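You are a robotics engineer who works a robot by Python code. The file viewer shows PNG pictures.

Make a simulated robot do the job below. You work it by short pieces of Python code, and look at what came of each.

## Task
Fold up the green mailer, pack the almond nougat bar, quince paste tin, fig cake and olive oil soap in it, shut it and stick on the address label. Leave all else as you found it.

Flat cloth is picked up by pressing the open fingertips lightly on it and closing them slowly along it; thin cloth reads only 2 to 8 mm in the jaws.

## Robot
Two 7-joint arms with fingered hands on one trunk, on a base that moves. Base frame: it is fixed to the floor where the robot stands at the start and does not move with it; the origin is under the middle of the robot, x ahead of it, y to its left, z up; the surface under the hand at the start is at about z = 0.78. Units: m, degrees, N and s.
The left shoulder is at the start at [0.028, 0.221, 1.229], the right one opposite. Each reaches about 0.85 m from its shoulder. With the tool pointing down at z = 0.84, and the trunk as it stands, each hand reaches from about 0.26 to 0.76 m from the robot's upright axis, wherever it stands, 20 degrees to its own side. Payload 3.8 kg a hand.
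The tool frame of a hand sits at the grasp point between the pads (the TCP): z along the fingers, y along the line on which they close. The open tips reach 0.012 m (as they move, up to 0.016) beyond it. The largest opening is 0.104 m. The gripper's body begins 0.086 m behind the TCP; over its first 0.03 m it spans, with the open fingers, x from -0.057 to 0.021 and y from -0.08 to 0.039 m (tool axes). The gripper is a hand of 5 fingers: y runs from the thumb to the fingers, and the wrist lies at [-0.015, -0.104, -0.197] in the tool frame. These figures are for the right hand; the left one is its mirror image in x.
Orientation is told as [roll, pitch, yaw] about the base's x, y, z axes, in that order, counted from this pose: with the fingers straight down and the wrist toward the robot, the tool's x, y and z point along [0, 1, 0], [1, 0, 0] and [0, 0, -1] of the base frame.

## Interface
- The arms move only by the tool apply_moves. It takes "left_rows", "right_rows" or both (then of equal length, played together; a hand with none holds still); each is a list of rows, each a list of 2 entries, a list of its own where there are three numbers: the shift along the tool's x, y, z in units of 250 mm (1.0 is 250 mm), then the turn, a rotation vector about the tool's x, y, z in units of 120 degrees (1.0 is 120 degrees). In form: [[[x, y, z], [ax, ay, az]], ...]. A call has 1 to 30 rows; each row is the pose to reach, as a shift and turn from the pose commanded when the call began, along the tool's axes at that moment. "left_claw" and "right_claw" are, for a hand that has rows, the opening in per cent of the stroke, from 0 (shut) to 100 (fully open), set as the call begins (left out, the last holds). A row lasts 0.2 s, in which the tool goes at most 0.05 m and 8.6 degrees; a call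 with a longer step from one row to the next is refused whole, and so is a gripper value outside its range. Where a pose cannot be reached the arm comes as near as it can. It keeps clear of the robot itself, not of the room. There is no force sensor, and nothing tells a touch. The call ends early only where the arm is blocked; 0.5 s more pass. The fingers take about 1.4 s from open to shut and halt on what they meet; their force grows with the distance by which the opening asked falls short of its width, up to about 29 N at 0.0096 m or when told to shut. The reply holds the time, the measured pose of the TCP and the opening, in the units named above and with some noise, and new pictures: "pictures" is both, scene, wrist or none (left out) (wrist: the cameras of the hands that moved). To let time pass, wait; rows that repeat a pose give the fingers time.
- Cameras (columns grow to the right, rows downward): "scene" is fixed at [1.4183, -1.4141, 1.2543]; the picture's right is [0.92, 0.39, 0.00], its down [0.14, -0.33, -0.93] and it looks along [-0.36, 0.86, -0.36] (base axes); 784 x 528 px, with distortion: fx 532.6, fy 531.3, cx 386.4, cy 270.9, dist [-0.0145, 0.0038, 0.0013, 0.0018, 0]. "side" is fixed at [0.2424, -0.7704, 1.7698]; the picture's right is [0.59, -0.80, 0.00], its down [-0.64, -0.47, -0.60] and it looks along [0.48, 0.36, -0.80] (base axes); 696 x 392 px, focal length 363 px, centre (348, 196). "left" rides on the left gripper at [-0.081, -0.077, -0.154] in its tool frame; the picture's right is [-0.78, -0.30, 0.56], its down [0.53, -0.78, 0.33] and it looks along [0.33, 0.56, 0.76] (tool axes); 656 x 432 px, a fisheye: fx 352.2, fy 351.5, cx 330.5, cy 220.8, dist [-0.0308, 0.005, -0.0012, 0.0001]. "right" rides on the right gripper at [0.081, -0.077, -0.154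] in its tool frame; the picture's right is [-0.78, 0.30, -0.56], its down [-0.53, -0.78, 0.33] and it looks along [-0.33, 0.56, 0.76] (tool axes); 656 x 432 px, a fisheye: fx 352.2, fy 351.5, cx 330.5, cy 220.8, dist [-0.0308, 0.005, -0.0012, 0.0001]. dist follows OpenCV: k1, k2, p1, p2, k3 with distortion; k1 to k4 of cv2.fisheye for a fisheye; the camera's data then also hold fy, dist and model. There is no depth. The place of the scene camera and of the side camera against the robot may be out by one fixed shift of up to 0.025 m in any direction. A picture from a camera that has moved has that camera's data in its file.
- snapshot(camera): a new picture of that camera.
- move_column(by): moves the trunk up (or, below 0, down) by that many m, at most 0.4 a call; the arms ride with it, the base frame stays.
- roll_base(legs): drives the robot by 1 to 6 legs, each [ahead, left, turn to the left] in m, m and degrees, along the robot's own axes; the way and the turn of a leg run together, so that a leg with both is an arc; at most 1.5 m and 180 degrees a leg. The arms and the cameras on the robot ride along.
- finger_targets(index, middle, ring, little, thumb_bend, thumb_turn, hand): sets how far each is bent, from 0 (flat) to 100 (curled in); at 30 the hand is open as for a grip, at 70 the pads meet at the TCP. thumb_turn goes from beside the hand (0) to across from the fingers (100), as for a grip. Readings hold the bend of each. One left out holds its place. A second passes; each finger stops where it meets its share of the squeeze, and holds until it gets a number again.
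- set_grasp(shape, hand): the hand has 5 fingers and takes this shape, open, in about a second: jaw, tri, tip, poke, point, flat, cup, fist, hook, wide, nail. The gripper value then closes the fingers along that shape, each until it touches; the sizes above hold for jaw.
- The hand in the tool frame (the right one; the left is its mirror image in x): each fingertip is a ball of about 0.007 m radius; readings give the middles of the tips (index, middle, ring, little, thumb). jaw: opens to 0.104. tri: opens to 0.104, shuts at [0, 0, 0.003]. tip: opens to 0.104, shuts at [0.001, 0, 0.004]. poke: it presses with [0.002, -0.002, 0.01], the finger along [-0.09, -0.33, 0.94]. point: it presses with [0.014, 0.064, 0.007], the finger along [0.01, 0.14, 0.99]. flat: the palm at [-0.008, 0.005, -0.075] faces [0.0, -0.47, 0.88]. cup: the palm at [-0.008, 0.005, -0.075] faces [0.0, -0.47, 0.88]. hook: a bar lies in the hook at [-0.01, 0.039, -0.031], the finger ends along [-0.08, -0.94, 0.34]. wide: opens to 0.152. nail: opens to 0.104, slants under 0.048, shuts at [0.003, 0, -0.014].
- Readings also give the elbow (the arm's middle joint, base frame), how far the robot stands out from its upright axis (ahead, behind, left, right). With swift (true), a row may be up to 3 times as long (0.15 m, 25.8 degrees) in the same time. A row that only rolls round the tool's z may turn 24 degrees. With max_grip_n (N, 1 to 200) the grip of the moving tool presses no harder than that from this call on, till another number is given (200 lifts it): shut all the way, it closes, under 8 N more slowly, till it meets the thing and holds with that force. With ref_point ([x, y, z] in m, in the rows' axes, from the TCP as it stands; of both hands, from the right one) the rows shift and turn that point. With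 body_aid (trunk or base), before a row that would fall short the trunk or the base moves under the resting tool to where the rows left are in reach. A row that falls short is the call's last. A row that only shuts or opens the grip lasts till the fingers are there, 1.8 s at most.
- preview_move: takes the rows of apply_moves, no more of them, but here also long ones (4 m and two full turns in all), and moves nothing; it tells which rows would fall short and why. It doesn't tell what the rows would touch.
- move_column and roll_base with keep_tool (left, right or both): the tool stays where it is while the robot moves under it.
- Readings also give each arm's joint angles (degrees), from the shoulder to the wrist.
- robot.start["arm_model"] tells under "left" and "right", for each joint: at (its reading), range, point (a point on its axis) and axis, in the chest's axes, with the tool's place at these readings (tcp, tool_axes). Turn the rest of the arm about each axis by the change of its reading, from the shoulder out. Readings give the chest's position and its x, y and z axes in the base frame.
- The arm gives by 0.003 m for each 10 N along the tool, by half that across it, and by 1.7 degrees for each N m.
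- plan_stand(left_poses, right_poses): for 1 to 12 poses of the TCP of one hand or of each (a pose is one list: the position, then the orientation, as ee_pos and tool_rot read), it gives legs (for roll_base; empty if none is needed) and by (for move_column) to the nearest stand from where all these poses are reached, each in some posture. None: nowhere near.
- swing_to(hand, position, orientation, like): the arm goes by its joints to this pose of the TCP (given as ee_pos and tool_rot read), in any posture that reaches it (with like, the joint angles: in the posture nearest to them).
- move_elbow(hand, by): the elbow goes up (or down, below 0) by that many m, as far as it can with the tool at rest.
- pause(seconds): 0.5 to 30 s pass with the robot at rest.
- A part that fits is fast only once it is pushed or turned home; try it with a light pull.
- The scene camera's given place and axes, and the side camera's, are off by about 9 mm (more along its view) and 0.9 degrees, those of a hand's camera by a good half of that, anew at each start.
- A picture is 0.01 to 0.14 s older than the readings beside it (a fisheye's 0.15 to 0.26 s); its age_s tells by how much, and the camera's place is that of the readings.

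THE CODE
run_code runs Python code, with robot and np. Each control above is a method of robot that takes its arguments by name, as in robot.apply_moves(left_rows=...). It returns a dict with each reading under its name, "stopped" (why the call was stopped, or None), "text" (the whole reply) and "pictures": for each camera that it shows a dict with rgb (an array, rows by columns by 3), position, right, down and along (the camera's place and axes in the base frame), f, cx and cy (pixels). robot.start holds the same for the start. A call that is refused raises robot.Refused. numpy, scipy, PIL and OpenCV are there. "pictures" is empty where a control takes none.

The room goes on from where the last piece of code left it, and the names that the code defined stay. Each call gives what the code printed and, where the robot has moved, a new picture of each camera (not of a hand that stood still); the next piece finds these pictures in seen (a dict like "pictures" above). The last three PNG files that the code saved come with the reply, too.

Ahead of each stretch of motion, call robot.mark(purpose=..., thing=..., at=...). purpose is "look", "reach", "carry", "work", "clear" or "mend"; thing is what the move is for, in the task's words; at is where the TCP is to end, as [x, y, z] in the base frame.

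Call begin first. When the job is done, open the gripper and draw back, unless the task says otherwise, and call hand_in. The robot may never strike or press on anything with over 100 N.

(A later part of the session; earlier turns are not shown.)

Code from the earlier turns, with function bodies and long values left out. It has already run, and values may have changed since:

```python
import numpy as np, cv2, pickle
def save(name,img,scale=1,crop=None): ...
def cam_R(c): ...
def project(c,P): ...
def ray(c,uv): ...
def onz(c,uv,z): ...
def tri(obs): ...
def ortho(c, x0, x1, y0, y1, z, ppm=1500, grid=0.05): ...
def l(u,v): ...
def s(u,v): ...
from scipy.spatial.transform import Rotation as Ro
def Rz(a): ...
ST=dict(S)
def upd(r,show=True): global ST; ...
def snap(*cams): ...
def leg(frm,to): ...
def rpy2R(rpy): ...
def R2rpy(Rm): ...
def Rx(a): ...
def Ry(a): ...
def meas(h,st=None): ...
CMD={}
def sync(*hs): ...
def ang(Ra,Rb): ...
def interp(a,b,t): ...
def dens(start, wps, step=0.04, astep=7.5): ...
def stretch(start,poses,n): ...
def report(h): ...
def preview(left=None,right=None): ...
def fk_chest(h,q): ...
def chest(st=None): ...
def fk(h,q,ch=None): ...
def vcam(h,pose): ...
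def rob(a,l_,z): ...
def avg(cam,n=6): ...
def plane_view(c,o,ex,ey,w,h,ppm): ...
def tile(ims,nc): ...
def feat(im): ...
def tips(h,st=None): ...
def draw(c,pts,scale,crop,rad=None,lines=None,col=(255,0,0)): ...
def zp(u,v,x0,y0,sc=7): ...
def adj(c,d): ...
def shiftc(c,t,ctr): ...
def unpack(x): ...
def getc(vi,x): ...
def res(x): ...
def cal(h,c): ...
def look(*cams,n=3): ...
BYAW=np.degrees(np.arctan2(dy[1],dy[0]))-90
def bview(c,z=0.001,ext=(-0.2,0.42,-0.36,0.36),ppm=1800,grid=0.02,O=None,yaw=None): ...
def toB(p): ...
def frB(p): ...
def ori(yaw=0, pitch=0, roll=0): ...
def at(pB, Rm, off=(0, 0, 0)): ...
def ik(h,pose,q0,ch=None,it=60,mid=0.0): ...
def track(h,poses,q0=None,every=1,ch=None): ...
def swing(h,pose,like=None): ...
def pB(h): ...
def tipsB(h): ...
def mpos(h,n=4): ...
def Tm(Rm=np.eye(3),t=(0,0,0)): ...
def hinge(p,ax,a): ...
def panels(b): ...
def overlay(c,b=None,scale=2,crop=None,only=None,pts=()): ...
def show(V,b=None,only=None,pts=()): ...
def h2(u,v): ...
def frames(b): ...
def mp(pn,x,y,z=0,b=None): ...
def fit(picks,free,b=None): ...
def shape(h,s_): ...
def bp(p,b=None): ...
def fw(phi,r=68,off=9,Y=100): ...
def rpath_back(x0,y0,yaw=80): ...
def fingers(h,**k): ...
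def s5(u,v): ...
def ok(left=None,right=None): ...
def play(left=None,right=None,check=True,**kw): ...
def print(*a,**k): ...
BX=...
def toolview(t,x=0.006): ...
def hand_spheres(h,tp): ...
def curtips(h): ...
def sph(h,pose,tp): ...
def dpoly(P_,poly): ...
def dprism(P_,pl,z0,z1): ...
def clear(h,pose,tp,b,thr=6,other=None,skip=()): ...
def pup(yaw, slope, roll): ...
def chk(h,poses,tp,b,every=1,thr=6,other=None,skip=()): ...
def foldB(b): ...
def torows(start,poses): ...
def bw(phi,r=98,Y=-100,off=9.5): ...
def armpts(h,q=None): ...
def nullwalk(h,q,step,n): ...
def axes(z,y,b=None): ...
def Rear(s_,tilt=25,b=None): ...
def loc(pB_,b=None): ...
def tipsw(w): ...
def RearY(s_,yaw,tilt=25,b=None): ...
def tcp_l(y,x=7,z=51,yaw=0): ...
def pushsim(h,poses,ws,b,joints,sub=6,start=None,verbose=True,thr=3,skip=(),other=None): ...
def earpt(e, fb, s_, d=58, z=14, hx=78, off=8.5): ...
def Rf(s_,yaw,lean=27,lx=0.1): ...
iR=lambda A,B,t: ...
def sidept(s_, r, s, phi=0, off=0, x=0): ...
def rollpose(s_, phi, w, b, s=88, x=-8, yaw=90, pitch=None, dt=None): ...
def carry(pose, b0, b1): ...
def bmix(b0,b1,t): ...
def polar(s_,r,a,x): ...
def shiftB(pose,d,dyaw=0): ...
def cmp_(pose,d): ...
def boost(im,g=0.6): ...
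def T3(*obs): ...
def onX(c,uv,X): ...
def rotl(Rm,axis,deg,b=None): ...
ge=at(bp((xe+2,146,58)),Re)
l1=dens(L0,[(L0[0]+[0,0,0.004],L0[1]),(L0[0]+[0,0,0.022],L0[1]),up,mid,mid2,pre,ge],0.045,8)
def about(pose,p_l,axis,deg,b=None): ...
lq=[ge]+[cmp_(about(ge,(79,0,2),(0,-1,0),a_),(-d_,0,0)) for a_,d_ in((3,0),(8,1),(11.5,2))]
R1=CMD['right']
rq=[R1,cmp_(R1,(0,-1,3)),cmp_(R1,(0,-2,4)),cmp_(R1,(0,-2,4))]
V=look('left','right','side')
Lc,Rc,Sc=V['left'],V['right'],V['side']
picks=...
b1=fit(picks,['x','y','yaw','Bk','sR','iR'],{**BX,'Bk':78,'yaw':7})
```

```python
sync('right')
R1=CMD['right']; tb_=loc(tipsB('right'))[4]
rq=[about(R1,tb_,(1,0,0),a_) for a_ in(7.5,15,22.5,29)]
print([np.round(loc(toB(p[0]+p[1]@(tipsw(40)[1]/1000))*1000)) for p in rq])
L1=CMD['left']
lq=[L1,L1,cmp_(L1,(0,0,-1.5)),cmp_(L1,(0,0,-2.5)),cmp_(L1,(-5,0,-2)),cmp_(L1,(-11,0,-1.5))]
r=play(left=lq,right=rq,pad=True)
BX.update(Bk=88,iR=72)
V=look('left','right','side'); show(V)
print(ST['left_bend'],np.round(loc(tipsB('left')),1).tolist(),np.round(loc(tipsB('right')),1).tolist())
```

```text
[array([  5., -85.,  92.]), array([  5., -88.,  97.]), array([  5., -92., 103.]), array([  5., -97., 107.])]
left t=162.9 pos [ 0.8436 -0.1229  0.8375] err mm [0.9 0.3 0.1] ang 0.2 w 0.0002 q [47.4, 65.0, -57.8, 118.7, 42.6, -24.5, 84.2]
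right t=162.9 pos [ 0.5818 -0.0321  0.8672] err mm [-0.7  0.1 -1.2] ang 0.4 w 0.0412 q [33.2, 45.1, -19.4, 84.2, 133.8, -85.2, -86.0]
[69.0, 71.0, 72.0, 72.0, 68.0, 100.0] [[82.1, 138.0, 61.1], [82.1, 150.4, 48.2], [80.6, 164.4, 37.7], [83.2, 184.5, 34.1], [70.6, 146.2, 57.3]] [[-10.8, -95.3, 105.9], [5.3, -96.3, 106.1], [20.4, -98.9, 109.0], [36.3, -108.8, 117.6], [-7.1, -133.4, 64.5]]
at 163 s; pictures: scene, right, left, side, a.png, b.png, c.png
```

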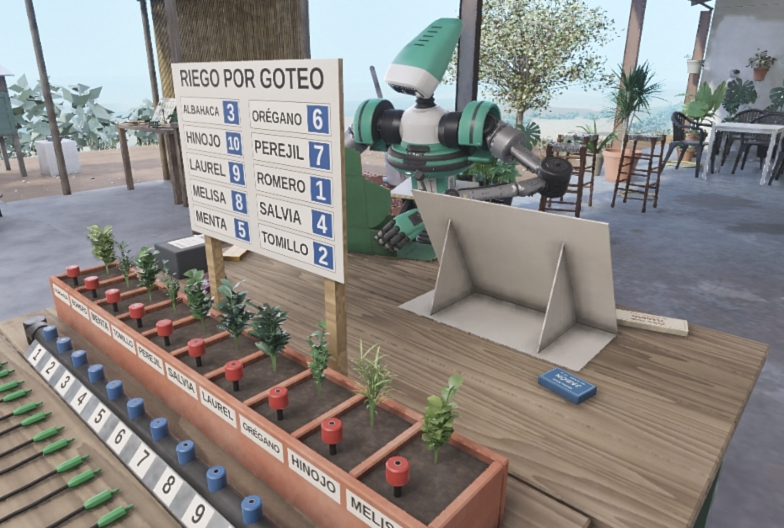

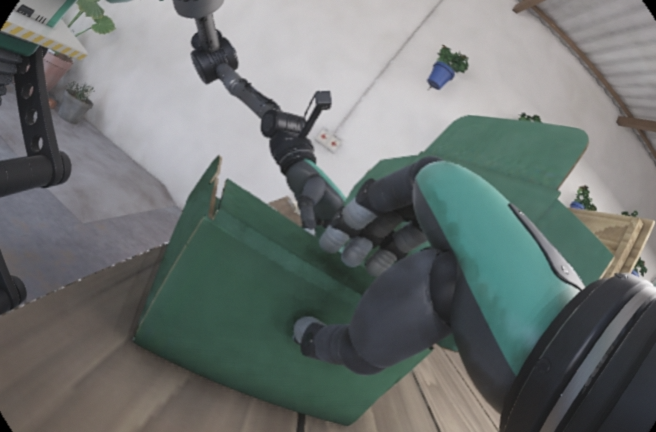

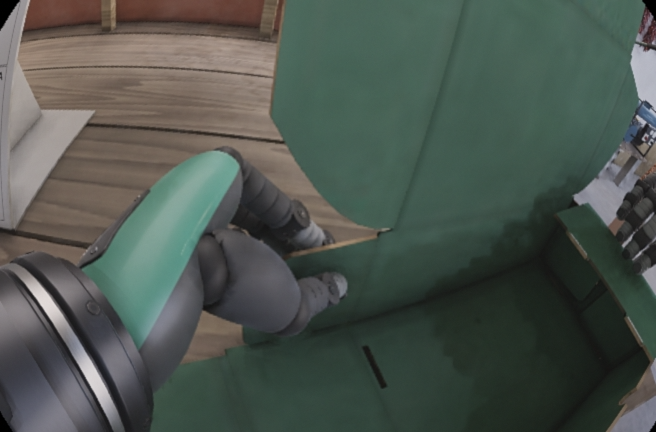

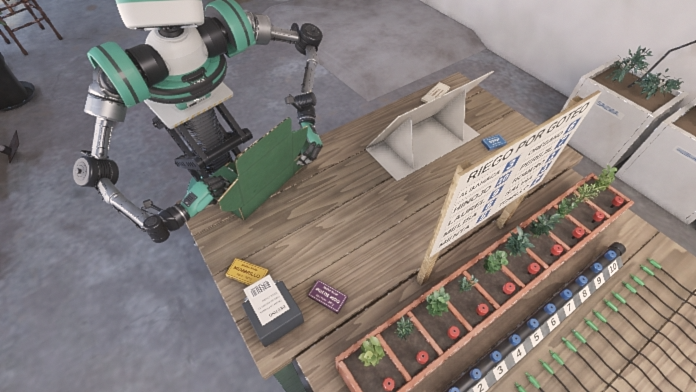

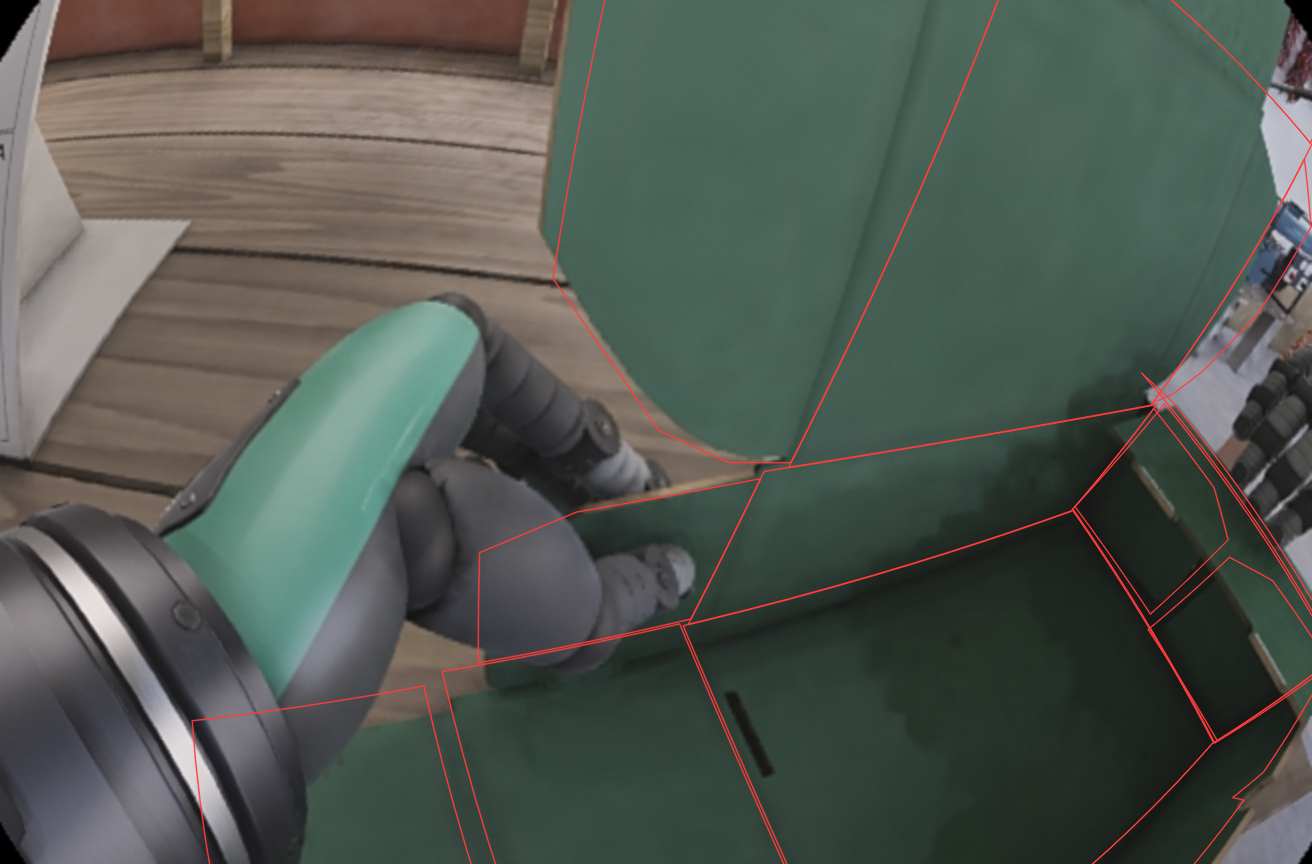

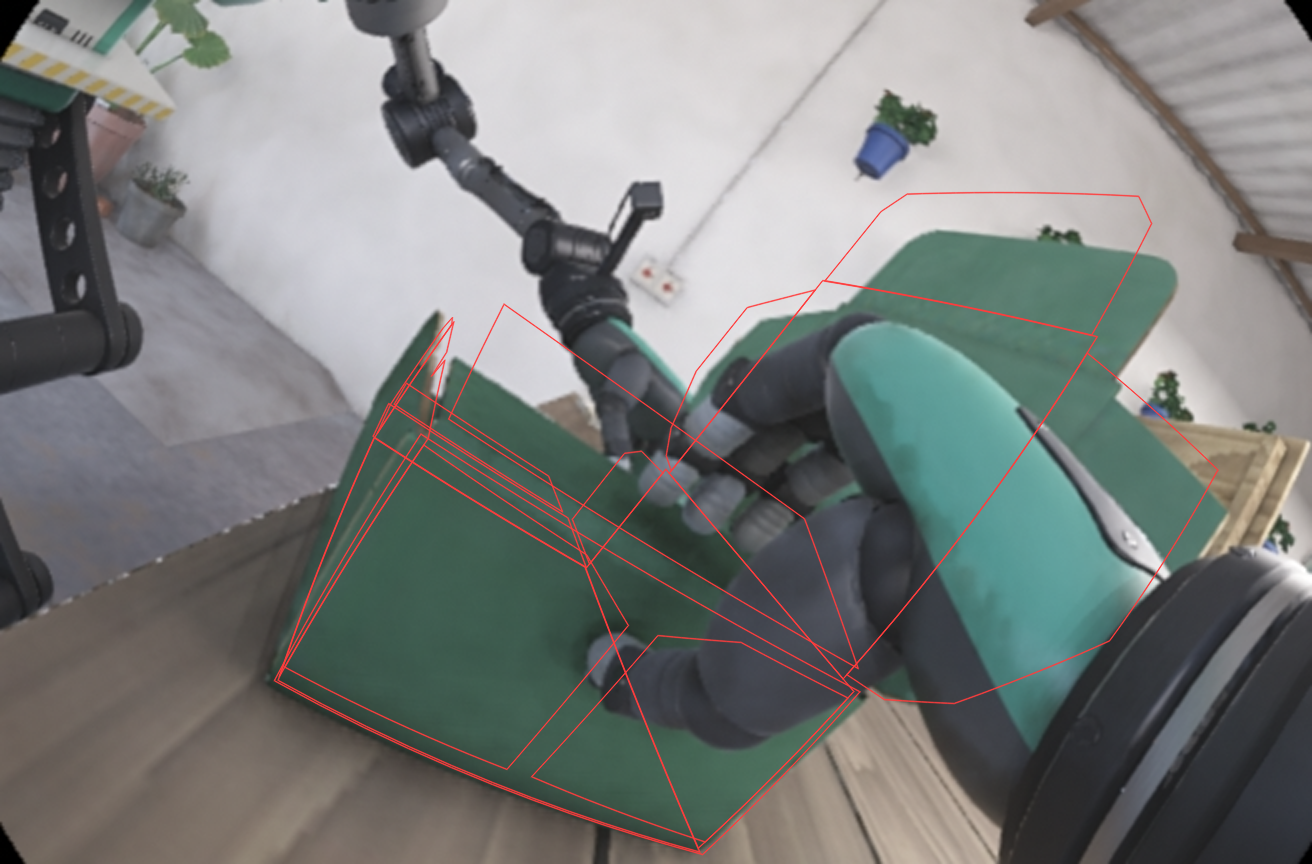

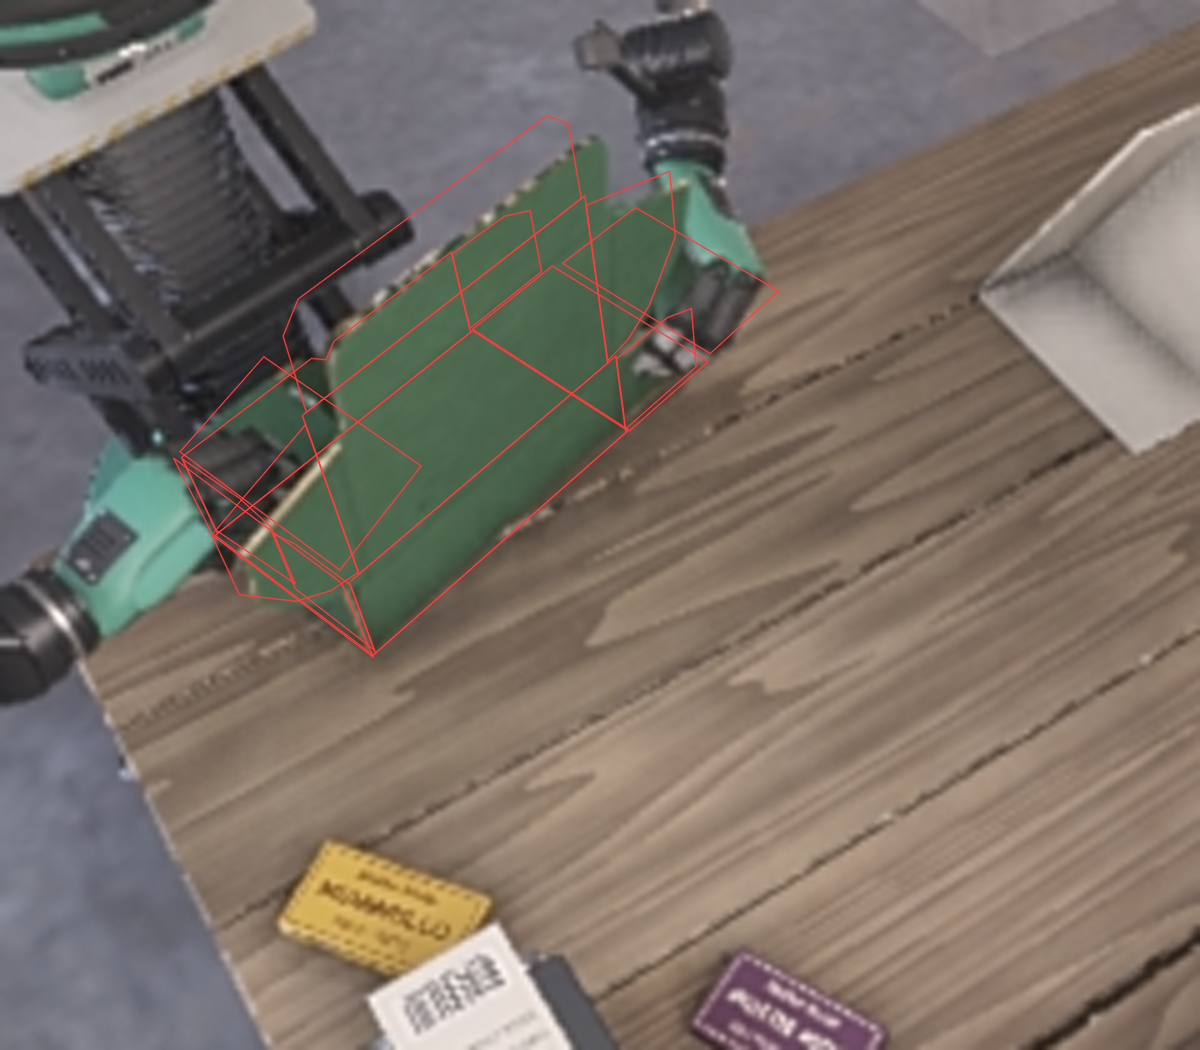

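```python
Lc,Rc,Sc=V['left'],V['right'],V['side']
picks=[(Lc,h2(749,733),'base',(42.5,118)),(Lc,h2(755,464),'Bk',(162,120)),(Lc,h2(1147,392),'Bk',(162,-120)),(Lc,h2(1261,120),'tuck',(317,-109)),(Lc,h2(1266,662),'iR',(-42.5,-297)),(Lc,h2(1154,492),'iR',(42.5,-297)),(Lc,h2(452,698),'sL',(80,208)),
(Rc,h2(696,850),'sR',(80,-123)),(Rc,h2(270,680),'sR',(-80,-123)),(Rc,h2(412,433),'sR',(-80,-208)),(Rc,h2(455,358),'iR',(-74,-296)),(Rc,h2(1118,383),'tuck',(317,-109)),(Rc,h2(440,313),'eFL',(-147,196)),
(Sc,s5(690,179),'dL',(284,186)),(Sc,s5(243,555),'dR',(284,-186)),(Sc,s5(372,646),'base',(79,-122))]
b1=fit(picks,['x','y','yaw','Bk','sR','iR'],{**BX,'Bk':80,'yaw':9,'iR':92})
b2=fit(picks,['x','y','yaw','Bk','sR','iR','z','roll','pitch'],b1)
BX.update(b1); show({'left':Lc,'right':Rc})
save('c.png',boost(draw(Lc,[],8,(510,170,656,400))))
print(np.round(loc(tipsB('left')),1).tolist(),np.round(loc(tipsB('right')),1).tolist())
```

```text
{'x': -72.9, 'y': -60.2, 'yaw': 8.0, 'Bk': 80.7, 'sR': 89.1, 'iR': 90.3} res [-3.5 -0.9  0.9  0.9 -0.8  1.   0.  -4.2  0.2 -0.3 -1.  -2.8 -2.1 -0.2  0.6  1.2 -2.9  1.4 -0.6 -0.3 -2.3 -0.1 -2.3  0.1 -4.3  3.8 -0.   1.   0.1  0.8 -0.3
  1.3]
{'x': -73.8, 'y': -60.1, 'yaw': 8.3, 'Bk': 81.0, 'sR': 88.6, 'iR': 92.1, 'z': 3.8, 'roll': 0.6, 'pitch': 0.3} res [-1.8 -0.3  4.  -0.6 -0.5  1.   0.6 -3.9  0.7 -0.7 -0.9 -2.2 -2.5  0.4  0.1  0.4 -2.9  0.1  0.5 -0.7 -2.7  0.4 -0.7  0.4 -3.4  0.7 -0.7  0.3 -0.1  1.3 -0.3
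  1.1]
[[90.1, 137.8, 61.1], [90.3, 150.2, 48.2], [89.1, 164.2, 37.7], [92.1, 184.3, 34.1], [78.7, 146.2, 57.3]] [[-7.7, -93.5, 105.9], [8.4, -94.9, 106.1], [23.4, -97.8, 109.0], [39.1, -108.0, 117.6], [-4.9, -131.7, 64.5]]
at 163 s; pictures: a.png, b.png, c.png
```

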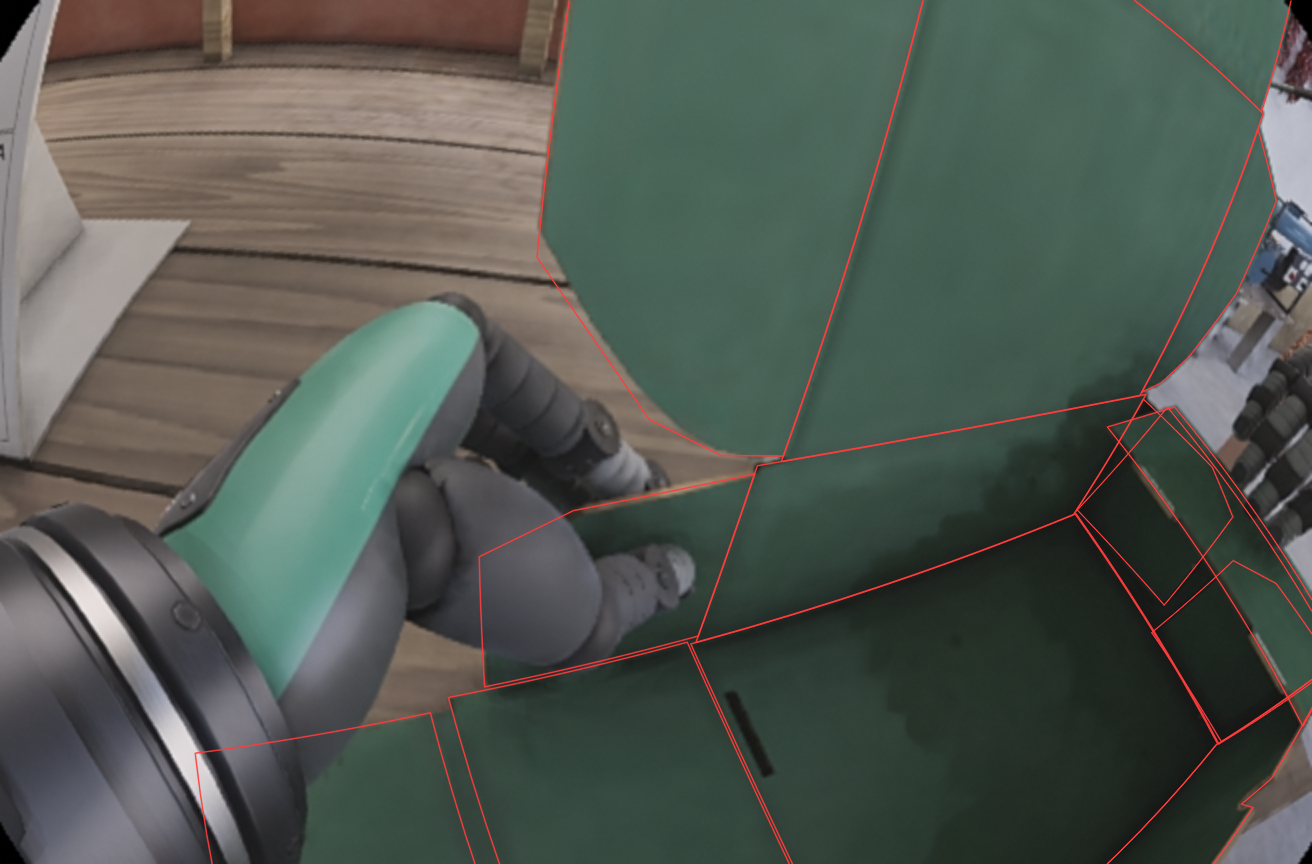

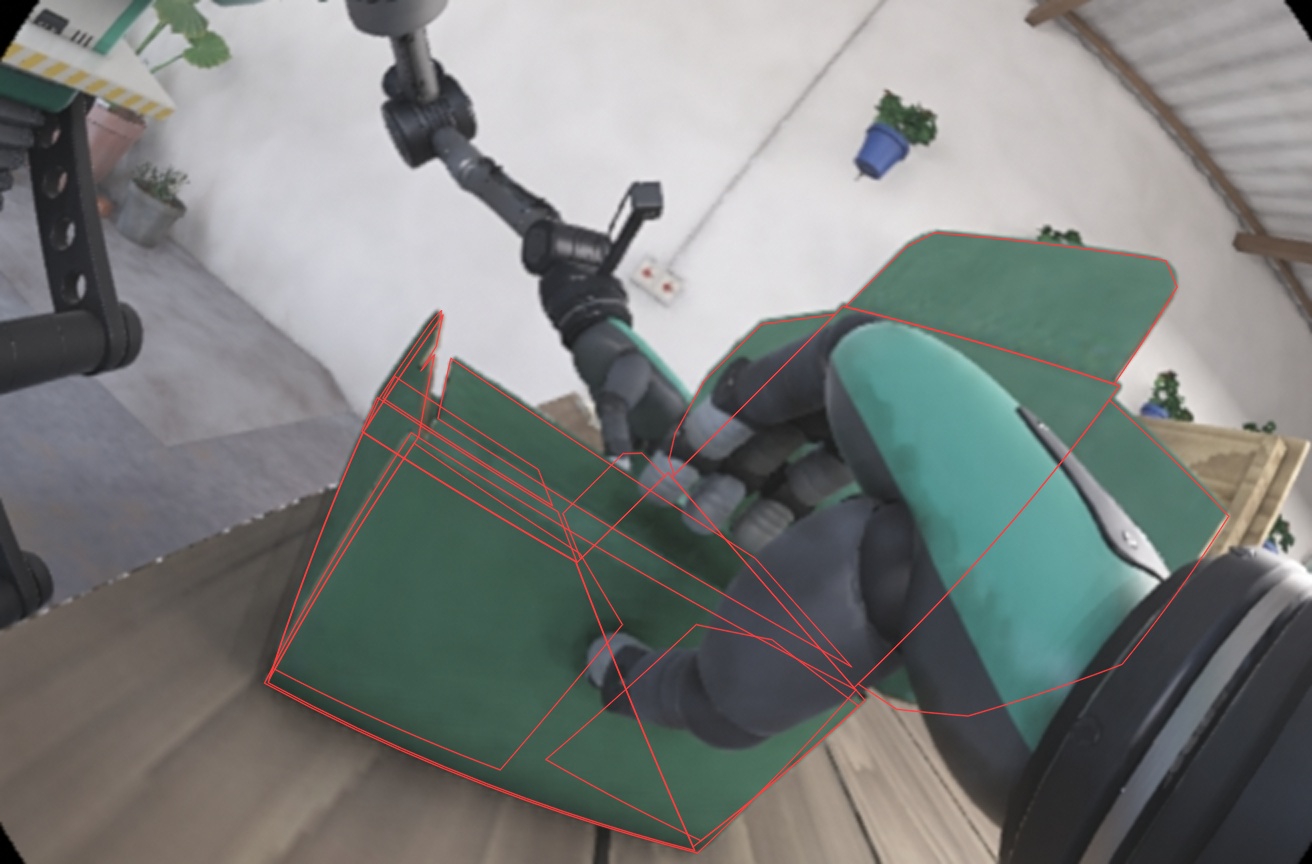

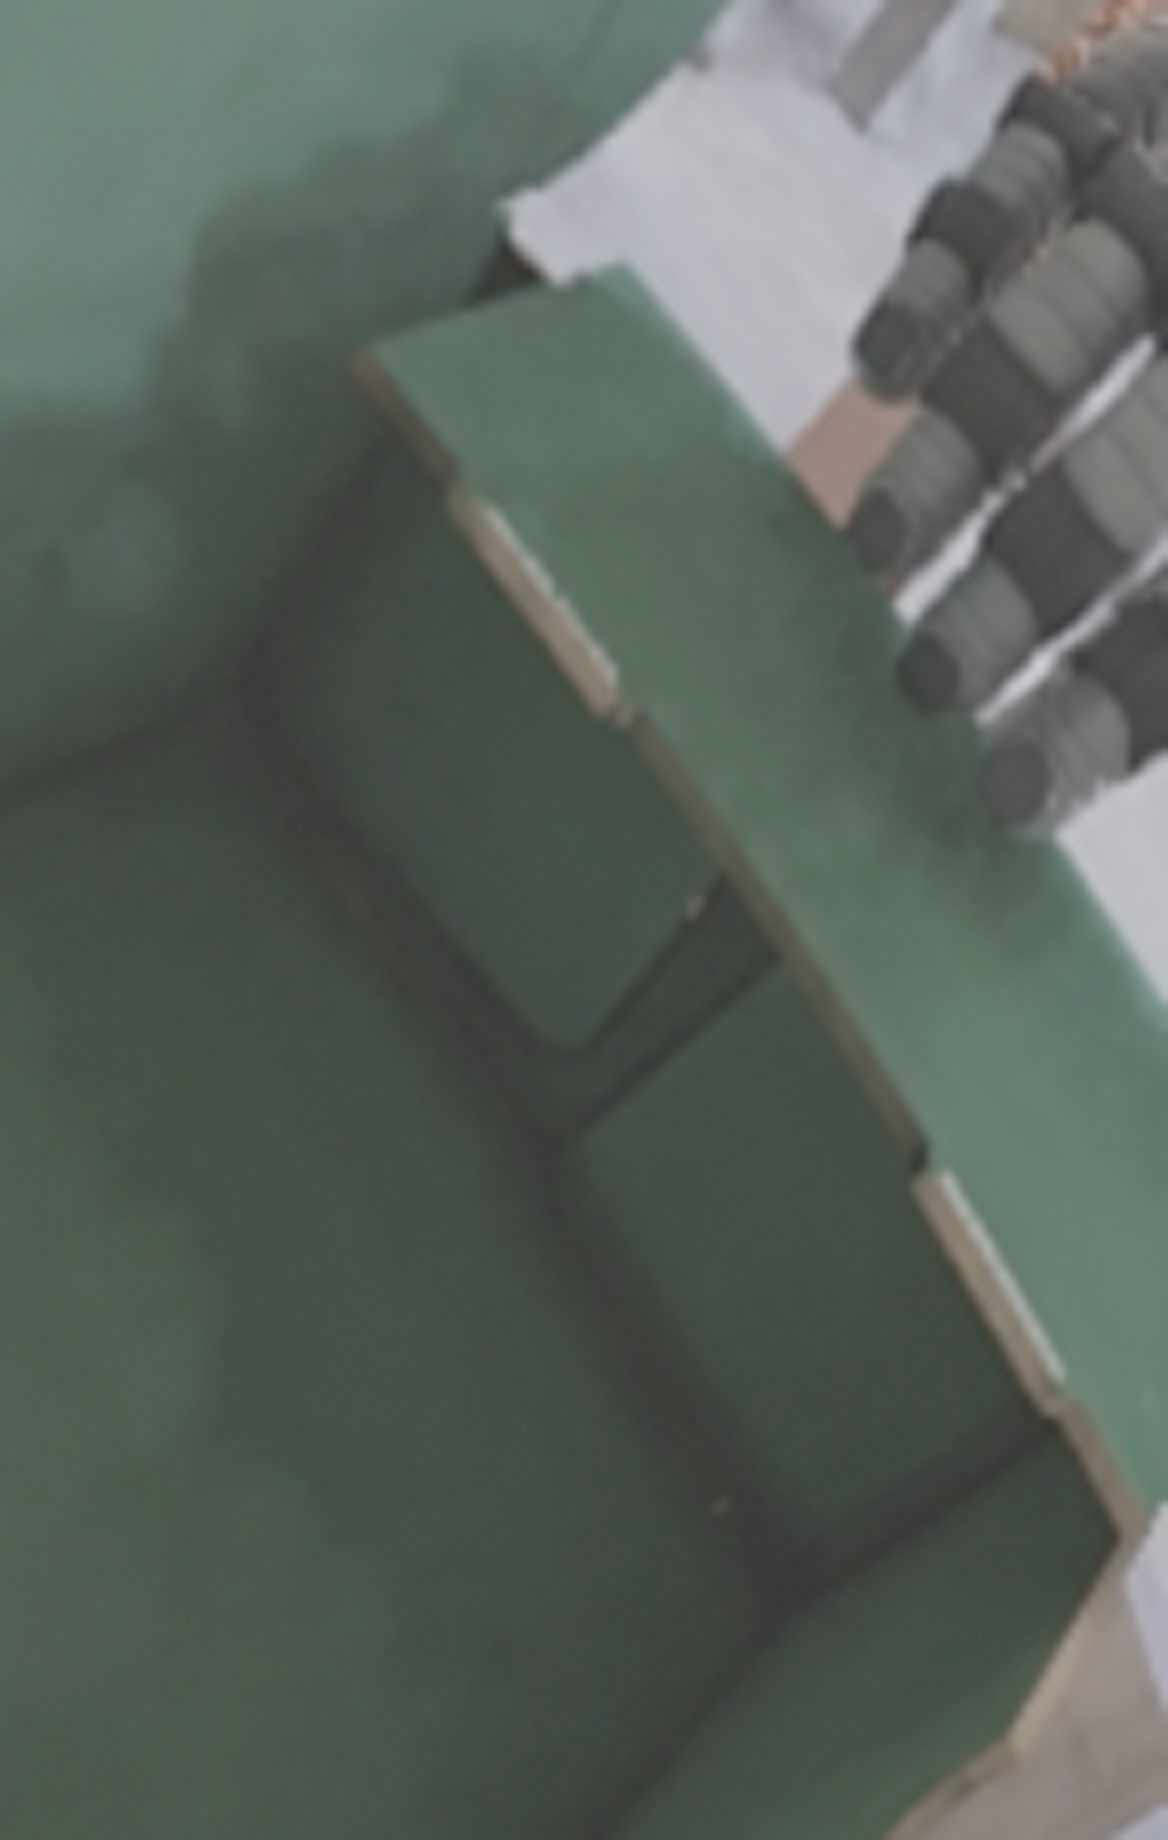

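```python
L1=CMD['left']
lq=[cmp_(L1,(0,0,-3)),cmp_(L1,(0,0,-5)),cmp_(L1,(-4,0,-5)),cmp_(L1,(-9,0,-4.5))]
r=play(left=lq)
BX.update(Bk=88)
V=look('left','right','side'); show(V)
print(ST['left_bend'],np.round(loc(tipsB('left')),1).tolist())
```

```text
left t=164.1 pos [ 0.8438 -0.1166  0.8359] err mm [ 1.1 -2.4  3. ] ang 0.4 w 0.0002 q [45.4, 65.5, -56.7, 120.0, 40.1, -24.1, 85.9]
[70.0, 71.0, 72.0, 72.0, 68.0, 100.0] [[83.8, 138.1, 59.5], [84.0, 150.4, 46.6], [83.0, 164.4, 36.1], [85.9, 184.4, 32.5], [72.5, 146.3, 55.6]]
at 164 s; pictures: scene, left, side, a.png, b.png, c.png
```

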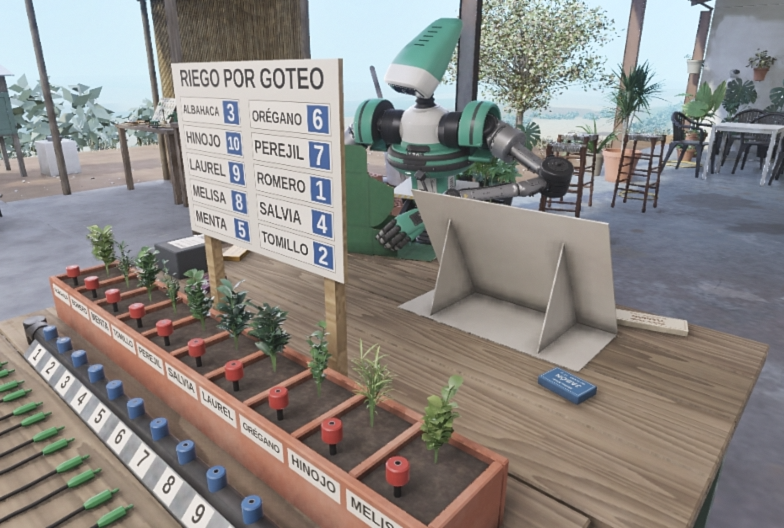

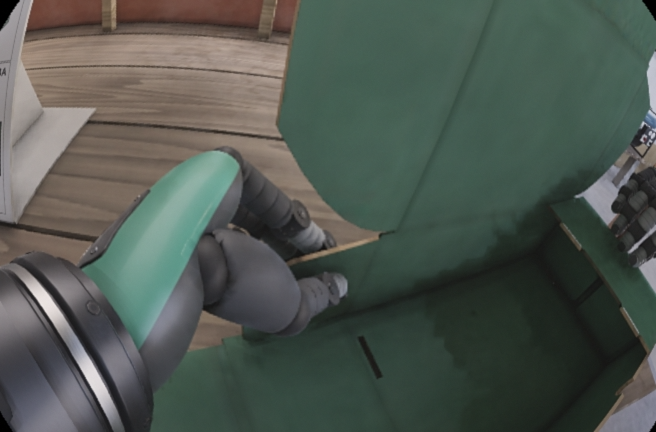

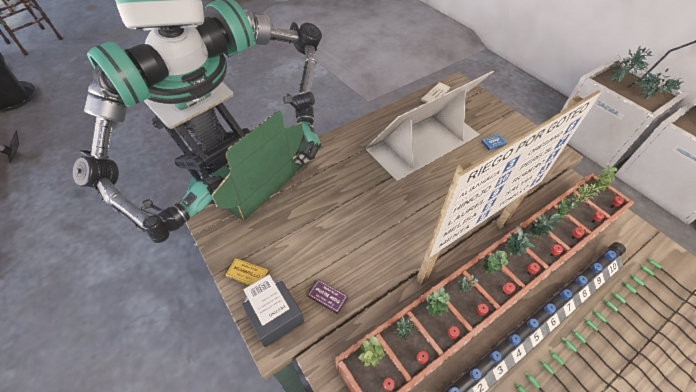

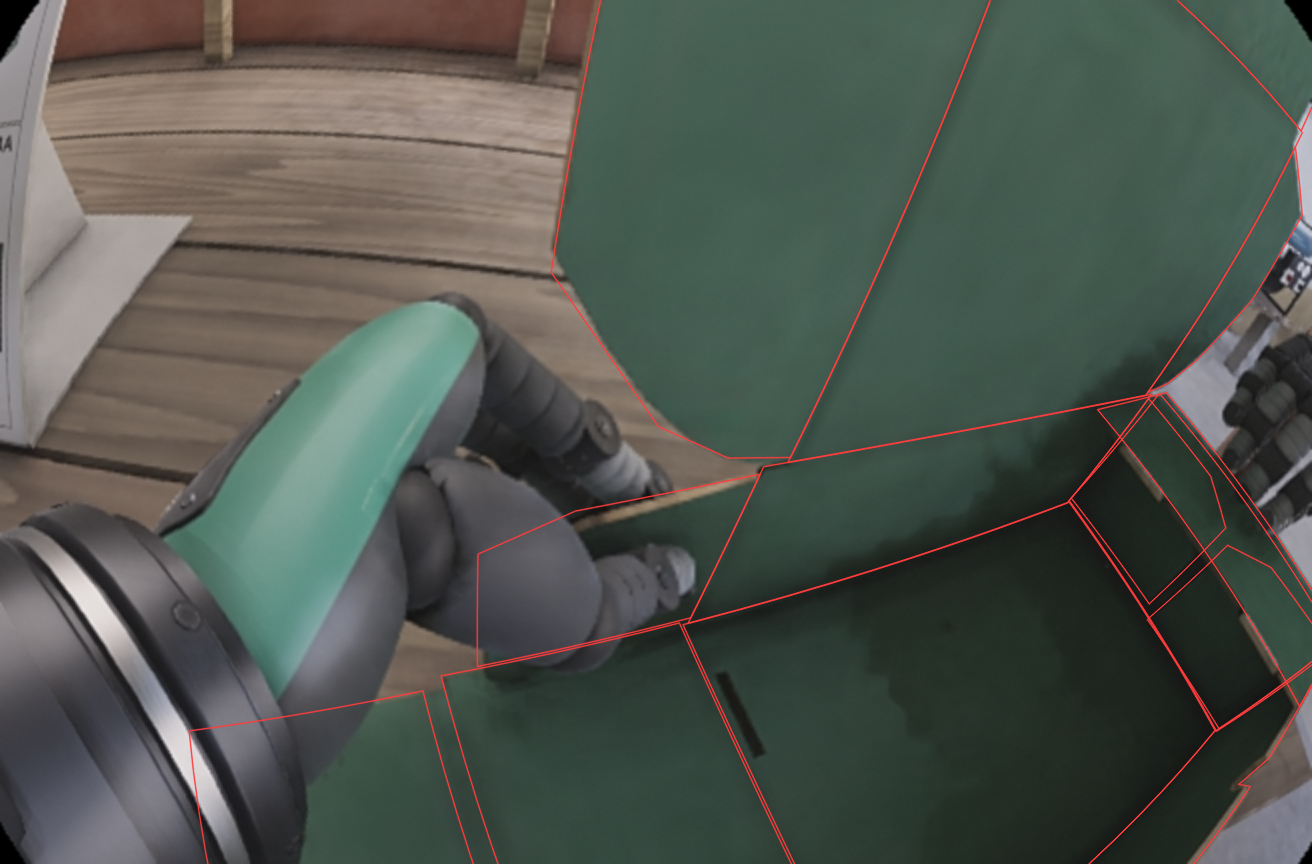

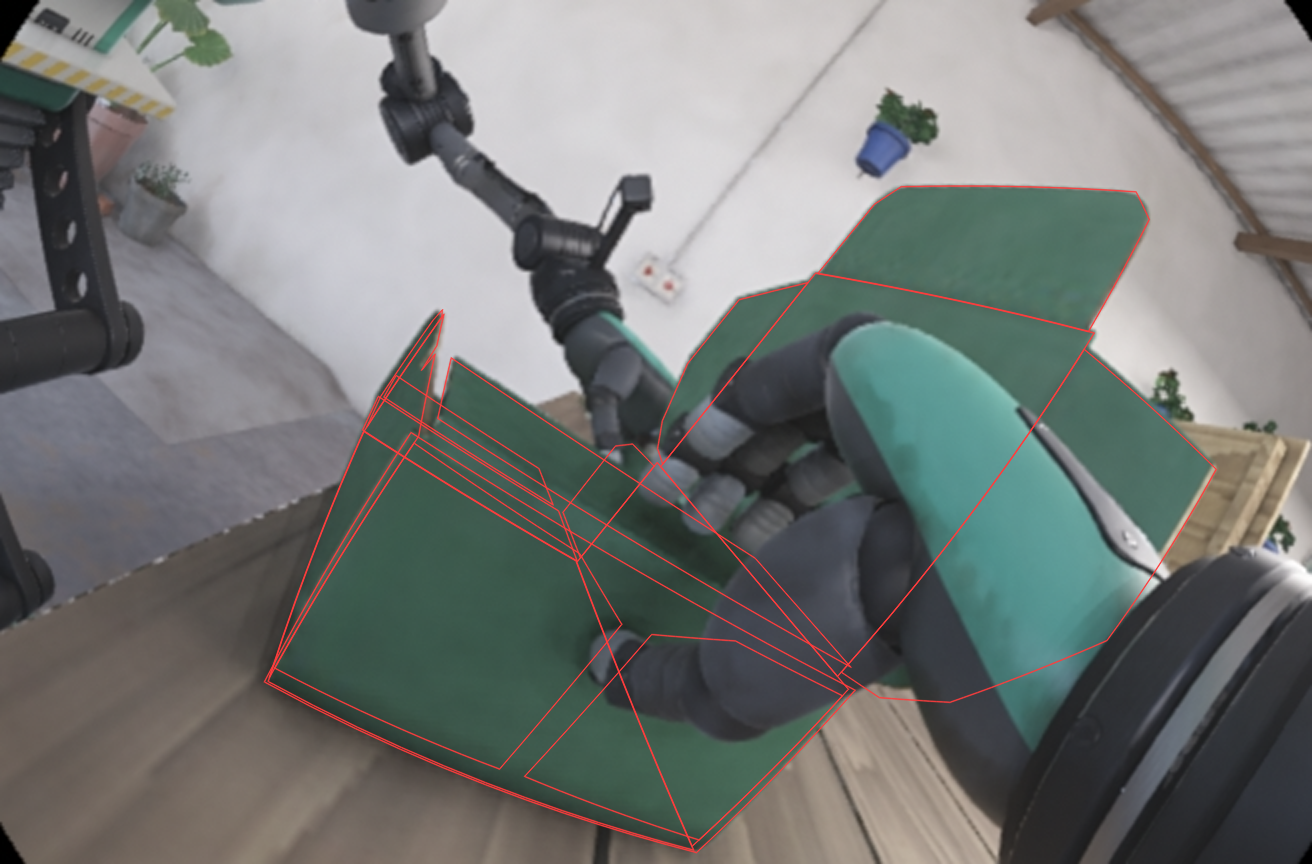

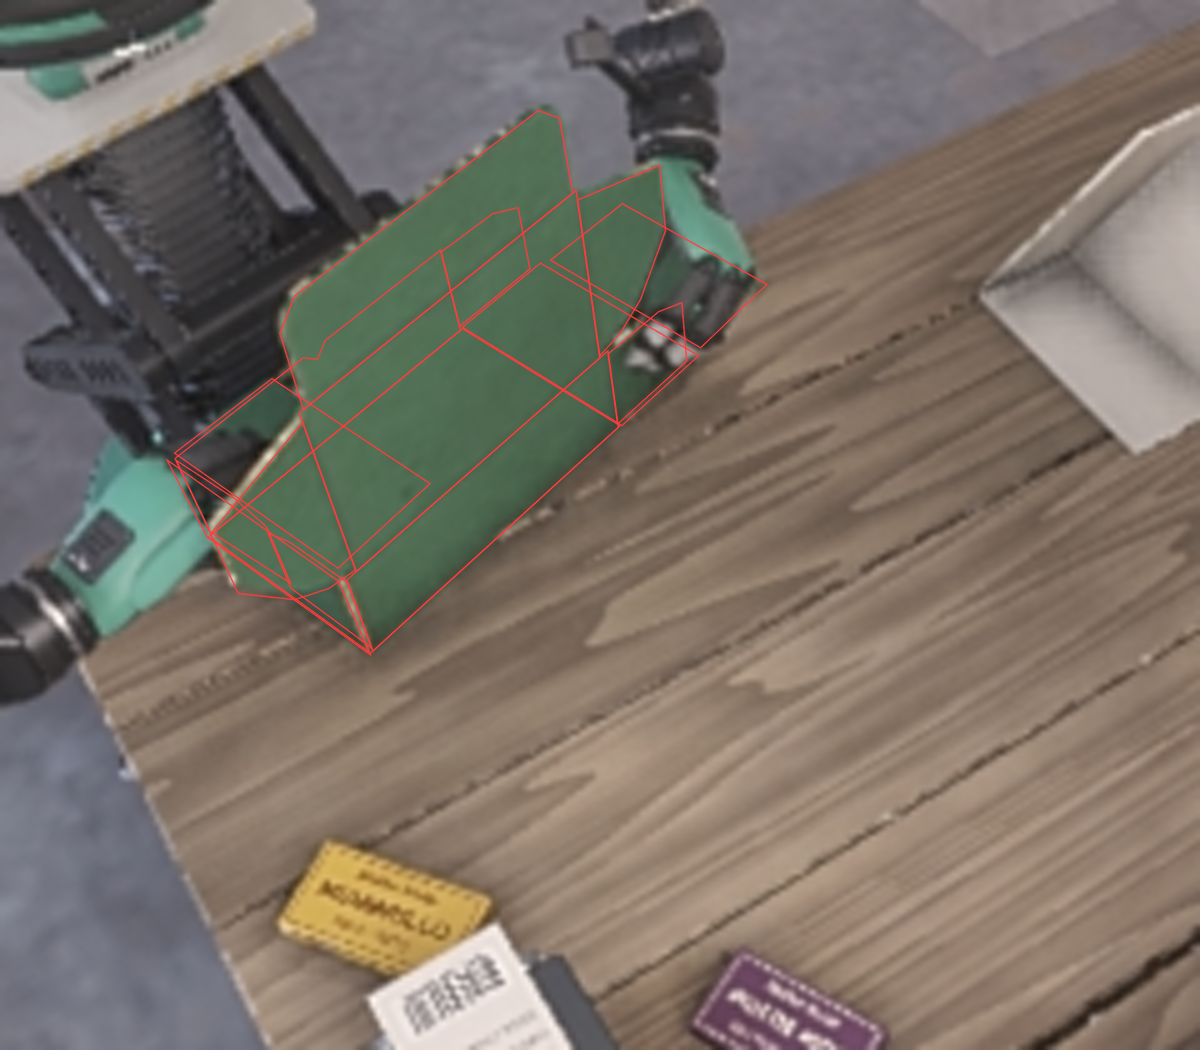

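```python
r1=[]
for phi,pit in((88,45),(101,39),(113,32),(123,27)):
    ps,v=rollpose(-1,phi,41,BX,s=86,pitch=pit,x=-6); r1.append(ps); print(phi,np.round(v),np.round(loc(toB(ps[0]+ps[1]@(tipsw(41)[1]/1000))*1000)),np.round(loc(toB(ps[0]+ps[1]@(tipsw(41)[4]/1000))*1000)),clear('right',ps,tipsw(41),{**BX,'sR':86,'iR':phi},10,skip=('sR','iR')))
robot.mark(purpose='work',thing='green mailer (roll right inner panel)',at=r1[-1][0].tolist())
r=play(right=r1)
BX.update(sR=87,iR=120)
print(ST['right_bend'],np.round(loc(tipsB('right')),1).tolist())
V=look('left','right'); show(V); save('c.png',boost(draw(V['right'],[],6,(180,140,400,360))))
```

```text
88 [64. 29.] [  5. -97. 104.] [  -6. -136.   66.] {}
101 [61. 30.] [  5. -93.  97.] [  -6. -136.   63.] {}
113 [59. 33.] [  5. -89.  88.] [  -6. -136.   60.] {}
123 [55. 37.] [  5. -86.  80.] [  -6. -135.   56.] {}
right t=165.5 pos [ 0.5856 -0.0298  0.849 ] err mm [ 0.5  0.4 -1.2] ang 0.3 w 0.0397 q [41.6, 49.0, -27.4, 91.4, 117.5, -84.5, -76.6]
[54.0, 54.0, 55.0, 55.0, 54.0, 100.0] [[-13.7, -85.1, 78.7], [4.7, -85.1, 78.8], [20.1, -85.7, 82.1], [36.3, -90.9, 93.4], [-7.0, -135.3, 54.8]]
at 165 s; pictures: scene, right, side, a.png, b.png, c.png
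```

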